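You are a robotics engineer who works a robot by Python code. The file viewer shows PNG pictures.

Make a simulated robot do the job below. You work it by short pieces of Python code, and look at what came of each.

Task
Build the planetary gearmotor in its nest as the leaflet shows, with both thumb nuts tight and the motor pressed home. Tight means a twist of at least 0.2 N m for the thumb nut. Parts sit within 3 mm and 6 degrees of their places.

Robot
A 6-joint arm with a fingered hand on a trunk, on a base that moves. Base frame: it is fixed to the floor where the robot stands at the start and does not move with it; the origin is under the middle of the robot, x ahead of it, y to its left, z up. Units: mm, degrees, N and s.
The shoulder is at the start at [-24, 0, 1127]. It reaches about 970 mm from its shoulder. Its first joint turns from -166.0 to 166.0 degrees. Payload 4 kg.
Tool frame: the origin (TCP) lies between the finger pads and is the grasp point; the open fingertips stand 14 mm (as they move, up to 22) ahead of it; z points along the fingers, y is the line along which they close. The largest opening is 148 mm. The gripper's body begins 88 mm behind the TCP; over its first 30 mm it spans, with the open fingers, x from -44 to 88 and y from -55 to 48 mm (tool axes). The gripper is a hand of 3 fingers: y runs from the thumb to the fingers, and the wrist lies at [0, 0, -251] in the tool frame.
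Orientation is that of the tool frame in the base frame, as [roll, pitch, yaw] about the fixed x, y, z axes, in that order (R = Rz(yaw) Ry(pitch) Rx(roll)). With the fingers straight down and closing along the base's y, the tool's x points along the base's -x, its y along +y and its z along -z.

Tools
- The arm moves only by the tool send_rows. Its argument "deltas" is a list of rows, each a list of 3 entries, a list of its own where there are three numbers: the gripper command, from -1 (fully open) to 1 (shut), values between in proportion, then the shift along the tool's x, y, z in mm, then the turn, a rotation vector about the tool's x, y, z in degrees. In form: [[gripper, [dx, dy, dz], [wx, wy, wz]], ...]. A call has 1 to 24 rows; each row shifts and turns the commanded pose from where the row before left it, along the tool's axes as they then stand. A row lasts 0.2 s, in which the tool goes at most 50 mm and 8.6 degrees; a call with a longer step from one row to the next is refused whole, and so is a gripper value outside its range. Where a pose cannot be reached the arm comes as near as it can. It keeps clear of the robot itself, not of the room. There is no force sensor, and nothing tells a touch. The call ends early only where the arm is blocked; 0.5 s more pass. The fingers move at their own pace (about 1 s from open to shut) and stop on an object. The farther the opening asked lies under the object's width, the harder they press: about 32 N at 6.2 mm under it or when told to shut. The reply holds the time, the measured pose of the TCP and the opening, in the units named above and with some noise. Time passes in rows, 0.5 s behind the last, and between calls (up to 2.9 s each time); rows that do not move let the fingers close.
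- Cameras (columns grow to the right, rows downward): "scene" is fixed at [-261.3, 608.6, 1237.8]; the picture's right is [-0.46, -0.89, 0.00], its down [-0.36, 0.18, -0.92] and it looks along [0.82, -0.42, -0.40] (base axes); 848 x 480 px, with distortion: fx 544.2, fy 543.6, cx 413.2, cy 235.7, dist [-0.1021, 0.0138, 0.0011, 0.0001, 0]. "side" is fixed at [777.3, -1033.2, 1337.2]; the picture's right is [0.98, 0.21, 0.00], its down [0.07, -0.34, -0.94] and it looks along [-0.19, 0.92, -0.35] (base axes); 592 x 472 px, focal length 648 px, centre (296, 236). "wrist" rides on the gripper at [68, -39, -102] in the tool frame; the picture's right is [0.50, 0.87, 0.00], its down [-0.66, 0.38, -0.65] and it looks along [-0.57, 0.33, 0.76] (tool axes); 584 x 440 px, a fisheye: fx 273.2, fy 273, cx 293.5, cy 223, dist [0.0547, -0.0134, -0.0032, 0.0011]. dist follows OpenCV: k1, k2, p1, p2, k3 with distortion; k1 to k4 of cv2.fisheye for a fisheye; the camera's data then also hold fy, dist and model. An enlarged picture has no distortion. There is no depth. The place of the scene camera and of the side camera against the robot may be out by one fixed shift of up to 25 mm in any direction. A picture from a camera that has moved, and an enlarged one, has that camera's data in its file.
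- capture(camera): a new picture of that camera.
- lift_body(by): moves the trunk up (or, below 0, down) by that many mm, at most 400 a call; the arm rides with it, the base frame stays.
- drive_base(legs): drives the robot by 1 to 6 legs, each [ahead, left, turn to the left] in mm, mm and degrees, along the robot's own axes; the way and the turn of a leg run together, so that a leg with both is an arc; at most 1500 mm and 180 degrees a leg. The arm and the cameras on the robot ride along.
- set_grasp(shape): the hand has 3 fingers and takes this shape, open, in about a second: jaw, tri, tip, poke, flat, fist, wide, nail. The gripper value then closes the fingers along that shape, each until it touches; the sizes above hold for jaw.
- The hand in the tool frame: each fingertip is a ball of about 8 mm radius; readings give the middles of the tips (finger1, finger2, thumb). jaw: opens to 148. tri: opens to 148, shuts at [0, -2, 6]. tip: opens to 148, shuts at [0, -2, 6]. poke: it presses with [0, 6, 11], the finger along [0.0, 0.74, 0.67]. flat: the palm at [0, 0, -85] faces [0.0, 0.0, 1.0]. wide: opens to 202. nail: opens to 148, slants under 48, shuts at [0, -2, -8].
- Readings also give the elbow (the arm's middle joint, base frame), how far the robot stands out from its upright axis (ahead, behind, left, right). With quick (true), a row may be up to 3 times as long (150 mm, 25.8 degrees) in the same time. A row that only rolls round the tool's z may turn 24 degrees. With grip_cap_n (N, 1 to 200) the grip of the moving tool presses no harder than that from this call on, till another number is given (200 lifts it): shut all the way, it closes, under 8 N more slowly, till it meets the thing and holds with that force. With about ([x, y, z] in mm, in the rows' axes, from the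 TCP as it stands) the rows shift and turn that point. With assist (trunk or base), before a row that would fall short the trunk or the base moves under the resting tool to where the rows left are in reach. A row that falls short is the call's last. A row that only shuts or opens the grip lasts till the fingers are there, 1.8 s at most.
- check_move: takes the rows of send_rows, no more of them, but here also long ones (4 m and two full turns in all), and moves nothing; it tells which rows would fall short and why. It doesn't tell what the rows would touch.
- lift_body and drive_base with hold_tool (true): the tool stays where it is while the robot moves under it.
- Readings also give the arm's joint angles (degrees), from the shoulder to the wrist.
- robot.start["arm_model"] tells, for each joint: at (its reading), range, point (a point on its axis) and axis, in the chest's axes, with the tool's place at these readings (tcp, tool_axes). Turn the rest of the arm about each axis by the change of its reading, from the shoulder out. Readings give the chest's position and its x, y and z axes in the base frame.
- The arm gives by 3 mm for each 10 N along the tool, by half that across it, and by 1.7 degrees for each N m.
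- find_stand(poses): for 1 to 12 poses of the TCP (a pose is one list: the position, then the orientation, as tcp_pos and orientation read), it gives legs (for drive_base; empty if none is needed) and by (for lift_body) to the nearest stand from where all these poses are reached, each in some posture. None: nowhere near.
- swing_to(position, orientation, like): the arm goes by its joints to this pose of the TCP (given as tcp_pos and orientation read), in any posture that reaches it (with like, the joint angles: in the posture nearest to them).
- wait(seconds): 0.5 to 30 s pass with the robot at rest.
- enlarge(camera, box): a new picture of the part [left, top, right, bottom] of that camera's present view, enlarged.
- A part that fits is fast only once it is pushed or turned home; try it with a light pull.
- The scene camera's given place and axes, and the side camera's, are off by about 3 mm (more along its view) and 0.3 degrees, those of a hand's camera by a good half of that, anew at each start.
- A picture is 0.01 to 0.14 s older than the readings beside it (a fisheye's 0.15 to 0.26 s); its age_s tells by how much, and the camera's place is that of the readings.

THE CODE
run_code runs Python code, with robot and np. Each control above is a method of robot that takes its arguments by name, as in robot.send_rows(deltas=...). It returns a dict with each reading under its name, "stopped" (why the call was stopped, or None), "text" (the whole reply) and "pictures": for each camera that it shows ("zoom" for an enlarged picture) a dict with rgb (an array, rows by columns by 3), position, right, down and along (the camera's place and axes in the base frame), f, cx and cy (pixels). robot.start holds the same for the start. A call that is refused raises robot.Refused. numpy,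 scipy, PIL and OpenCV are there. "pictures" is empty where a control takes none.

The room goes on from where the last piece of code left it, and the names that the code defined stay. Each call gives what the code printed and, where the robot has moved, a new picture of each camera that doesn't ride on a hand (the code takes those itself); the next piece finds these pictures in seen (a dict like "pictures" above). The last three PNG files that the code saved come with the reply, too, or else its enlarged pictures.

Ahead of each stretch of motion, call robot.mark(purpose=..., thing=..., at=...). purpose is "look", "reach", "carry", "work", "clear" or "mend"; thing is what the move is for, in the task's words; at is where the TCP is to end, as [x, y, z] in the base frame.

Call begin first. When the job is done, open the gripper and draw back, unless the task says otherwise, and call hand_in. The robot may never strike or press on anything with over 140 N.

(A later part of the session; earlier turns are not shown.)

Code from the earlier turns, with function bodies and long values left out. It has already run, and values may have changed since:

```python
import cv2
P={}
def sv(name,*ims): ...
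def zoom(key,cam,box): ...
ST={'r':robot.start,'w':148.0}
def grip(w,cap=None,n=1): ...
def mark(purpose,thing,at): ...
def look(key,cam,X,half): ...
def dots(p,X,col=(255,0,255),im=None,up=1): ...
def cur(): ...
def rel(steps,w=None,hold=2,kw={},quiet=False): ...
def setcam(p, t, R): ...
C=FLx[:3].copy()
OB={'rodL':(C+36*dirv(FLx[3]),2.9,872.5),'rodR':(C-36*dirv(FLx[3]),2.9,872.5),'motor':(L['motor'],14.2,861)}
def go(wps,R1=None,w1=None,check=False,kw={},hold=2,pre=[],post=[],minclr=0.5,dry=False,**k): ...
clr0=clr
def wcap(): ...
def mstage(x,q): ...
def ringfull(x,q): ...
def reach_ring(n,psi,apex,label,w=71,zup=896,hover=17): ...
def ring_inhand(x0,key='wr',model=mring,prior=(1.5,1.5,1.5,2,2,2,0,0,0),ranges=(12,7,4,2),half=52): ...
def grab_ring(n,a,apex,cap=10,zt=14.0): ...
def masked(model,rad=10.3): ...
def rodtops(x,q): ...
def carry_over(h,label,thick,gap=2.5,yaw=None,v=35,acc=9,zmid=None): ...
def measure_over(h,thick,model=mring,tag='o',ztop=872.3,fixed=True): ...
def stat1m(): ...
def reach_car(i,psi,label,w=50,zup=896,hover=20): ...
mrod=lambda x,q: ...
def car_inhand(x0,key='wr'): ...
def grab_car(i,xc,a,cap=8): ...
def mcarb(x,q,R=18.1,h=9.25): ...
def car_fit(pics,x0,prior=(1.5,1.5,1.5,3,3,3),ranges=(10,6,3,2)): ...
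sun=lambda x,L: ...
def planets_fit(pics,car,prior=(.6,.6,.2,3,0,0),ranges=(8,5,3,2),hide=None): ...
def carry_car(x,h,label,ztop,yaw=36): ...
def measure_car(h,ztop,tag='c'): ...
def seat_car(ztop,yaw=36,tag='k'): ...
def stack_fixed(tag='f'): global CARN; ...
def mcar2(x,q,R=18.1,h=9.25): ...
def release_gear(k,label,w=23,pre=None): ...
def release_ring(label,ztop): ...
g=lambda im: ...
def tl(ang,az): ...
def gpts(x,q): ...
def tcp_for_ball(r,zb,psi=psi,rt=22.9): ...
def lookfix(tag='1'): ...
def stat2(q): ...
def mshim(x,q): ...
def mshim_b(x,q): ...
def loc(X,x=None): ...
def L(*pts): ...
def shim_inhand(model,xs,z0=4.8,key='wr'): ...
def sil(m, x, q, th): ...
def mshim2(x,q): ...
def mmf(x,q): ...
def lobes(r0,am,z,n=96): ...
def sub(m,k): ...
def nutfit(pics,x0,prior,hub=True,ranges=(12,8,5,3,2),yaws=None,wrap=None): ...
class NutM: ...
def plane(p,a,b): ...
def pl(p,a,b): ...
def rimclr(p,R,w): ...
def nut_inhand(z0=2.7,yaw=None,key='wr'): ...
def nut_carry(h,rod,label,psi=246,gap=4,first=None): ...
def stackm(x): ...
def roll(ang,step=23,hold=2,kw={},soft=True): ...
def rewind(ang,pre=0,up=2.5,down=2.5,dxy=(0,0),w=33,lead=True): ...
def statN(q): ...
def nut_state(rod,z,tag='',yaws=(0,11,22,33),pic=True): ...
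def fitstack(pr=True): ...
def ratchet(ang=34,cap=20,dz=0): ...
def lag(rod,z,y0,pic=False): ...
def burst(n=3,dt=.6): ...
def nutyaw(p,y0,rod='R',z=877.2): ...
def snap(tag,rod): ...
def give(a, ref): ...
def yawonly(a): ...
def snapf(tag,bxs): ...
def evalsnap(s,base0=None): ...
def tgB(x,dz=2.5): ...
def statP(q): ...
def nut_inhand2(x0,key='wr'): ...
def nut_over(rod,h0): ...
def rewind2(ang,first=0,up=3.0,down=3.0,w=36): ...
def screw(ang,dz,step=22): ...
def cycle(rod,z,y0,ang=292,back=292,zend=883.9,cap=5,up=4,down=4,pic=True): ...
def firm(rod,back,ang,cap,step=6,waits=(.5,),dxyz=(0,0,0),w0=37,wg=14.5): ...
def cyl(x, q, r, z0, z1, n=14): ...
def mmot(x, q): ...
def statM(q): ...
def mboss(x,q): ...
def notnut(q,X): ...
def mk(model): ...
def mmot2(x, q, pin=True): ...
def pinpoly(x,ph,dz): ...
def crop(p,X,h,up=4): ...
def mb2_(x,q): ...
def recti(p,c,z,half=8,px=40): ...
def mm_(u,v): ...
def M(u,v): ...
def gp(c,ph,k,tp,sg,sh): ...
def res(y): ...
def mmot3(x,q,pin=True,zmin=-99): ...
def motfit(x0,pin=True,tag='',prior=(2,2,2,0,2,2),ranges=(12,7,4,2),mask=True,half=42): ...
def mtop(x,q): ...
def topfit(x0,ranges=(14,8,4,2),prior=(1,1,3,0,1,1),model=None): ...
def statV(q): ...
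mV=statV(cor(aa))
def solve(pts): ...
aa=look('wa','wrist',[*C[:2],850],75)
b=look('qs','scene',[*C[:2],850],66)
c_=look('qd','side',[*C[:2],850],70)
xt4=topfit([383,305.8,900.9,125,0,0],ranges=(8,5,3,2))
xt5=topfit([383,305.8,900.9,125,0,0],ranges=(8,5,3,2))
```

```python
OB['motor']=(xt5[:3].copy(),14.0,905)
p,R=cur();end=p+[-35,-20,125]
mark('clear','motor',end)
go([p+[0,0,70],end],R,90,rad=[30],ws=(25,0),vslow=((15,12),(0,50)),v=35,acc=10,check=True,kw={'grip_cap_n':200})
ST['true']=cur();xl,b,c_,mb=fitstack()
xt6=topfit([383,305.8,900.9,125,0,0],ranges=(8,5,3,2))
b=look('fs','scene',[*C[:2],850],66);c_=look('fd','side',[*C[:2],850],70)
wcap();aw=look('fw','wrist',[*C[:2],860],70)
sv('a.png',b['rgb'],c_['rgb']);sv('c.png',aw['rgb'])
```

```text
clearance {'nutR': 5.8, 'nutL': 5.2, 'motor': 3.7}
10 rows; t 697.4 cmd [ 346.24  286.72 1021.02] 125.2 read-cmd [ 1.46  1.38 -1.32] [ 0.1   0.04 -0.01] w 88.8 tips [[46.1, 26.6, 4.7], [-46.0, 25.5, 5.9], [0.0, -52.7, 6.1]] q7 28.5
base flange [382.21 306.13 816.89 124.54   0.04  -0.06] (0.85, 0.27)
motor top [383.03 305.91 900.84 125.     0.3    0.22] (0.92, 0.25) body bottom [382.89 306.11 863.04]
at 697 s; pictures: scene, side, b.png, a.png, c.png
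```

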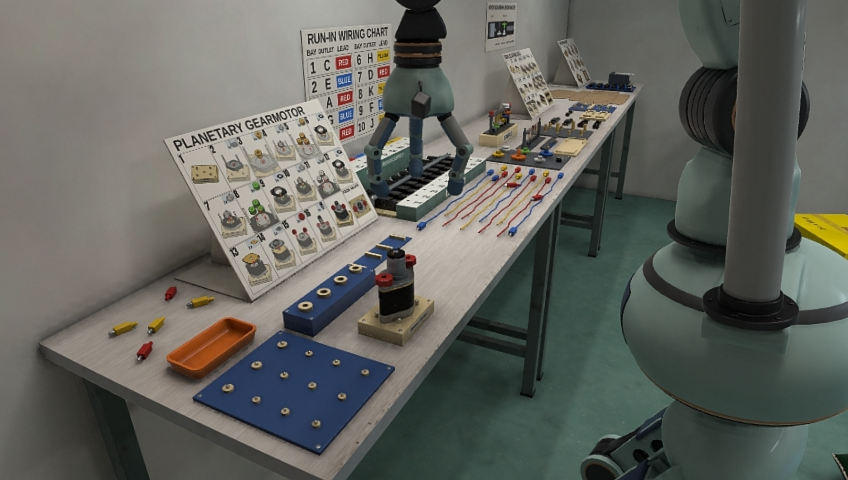

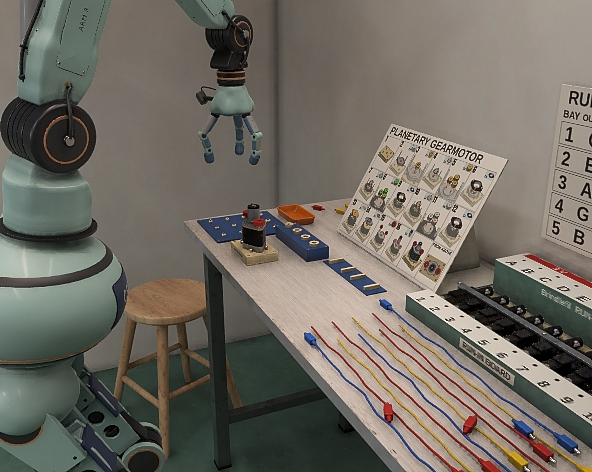

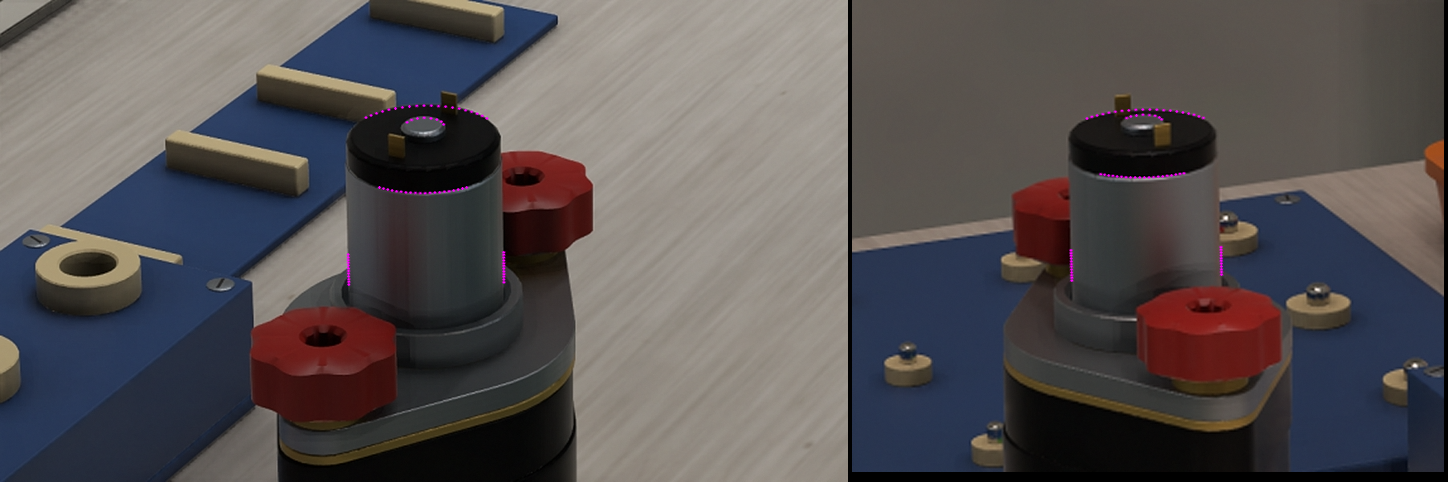

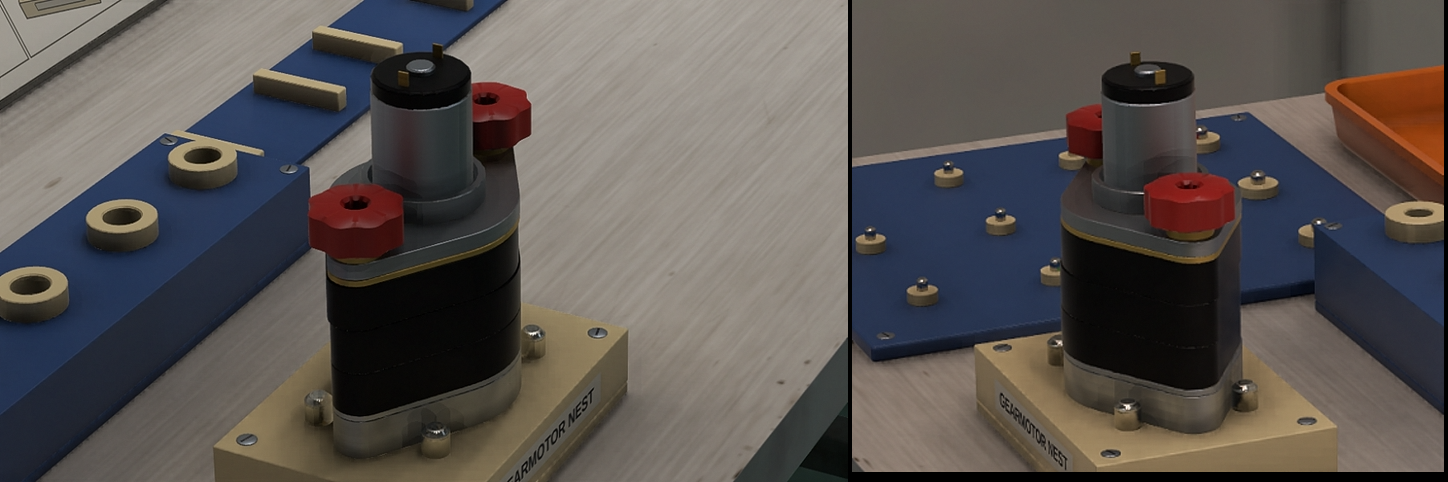

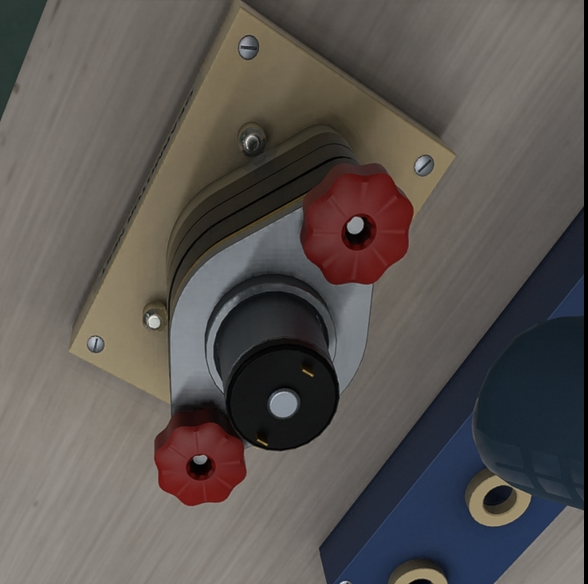

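```python
s0=robot.start['pictures']['scene']['rgb'];d0=robot.start['pictures']['side']['rgb']
s1=robot.capture(camera='scene')['pictures']['scene']['rgb'];d1=robot.capture(camera='side')['pictures']['side']['rgb']
sv('a.png',s0,d0)
def df(a,b): return np.clip(cv2.GaussianBlur(np.abs(a.astype(float)-b),(0,0),1)*4,0,255).astype(np.uint8)
sv('b.png',df(s0,s1),df(d0,d1))
l=zoom('lf','scene',[160,95,385,305]);l2=zoom('lf2','side',[335,120,512,295]);sv('c.png',l['rgb'],l2['rgb'])
```

```text
at 697 s; pictures: a.png, b.png, c.png
```

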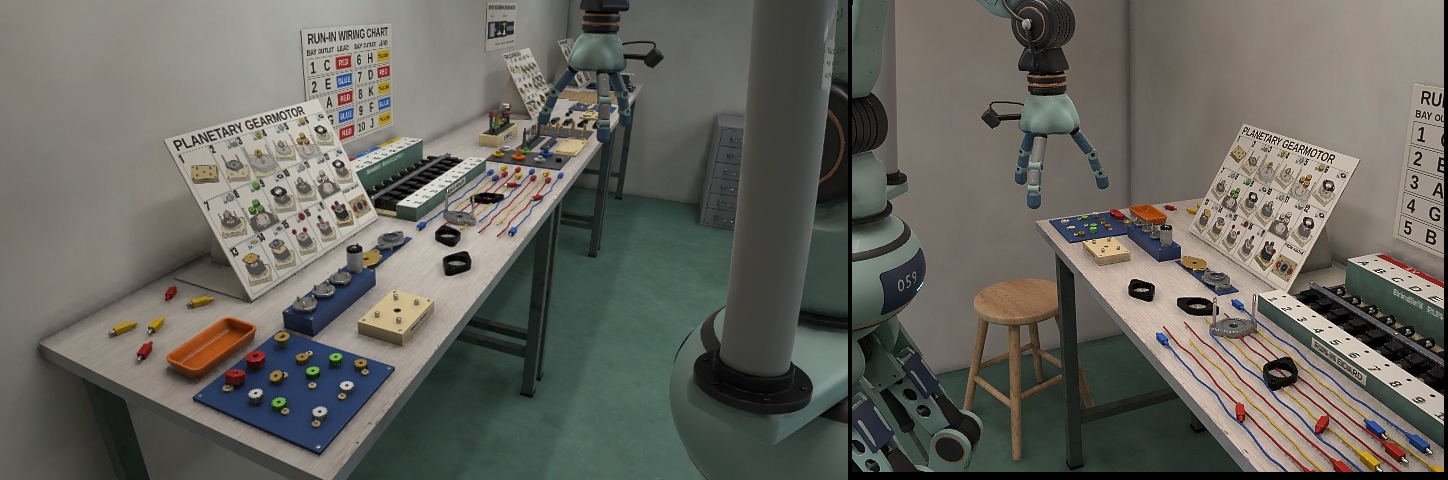

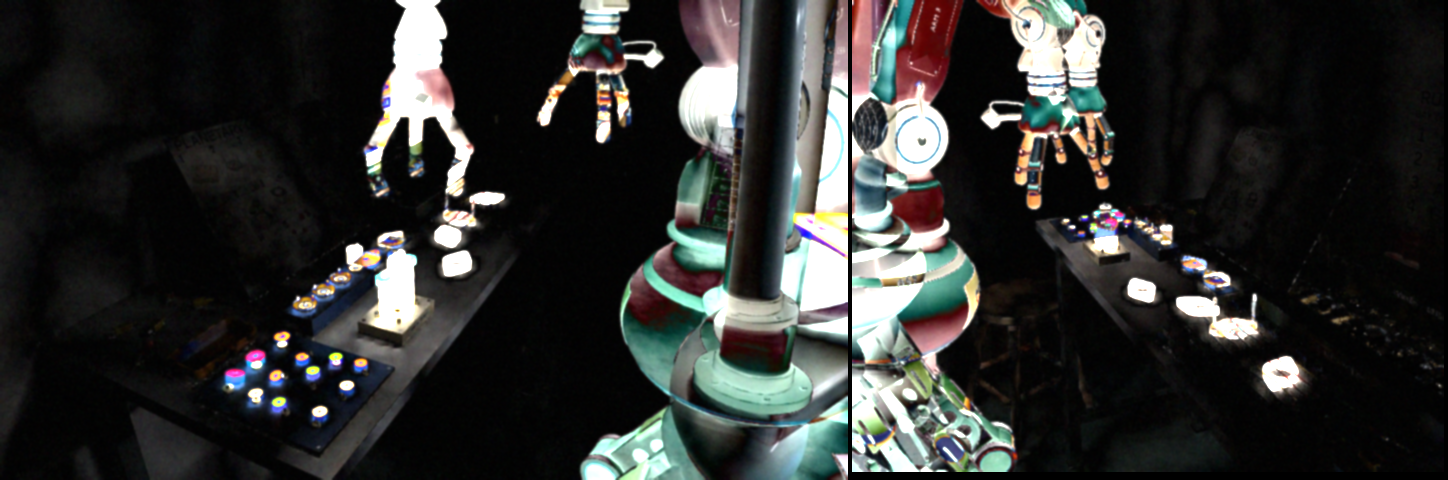

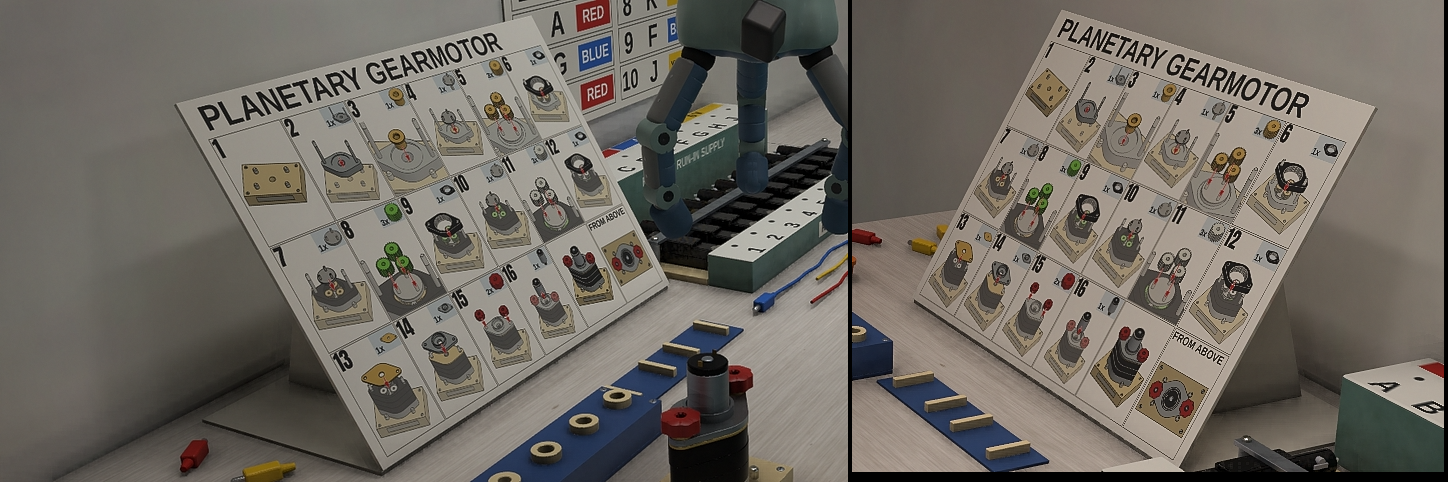

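Request:
hand_in()

```text
Handed in.
```

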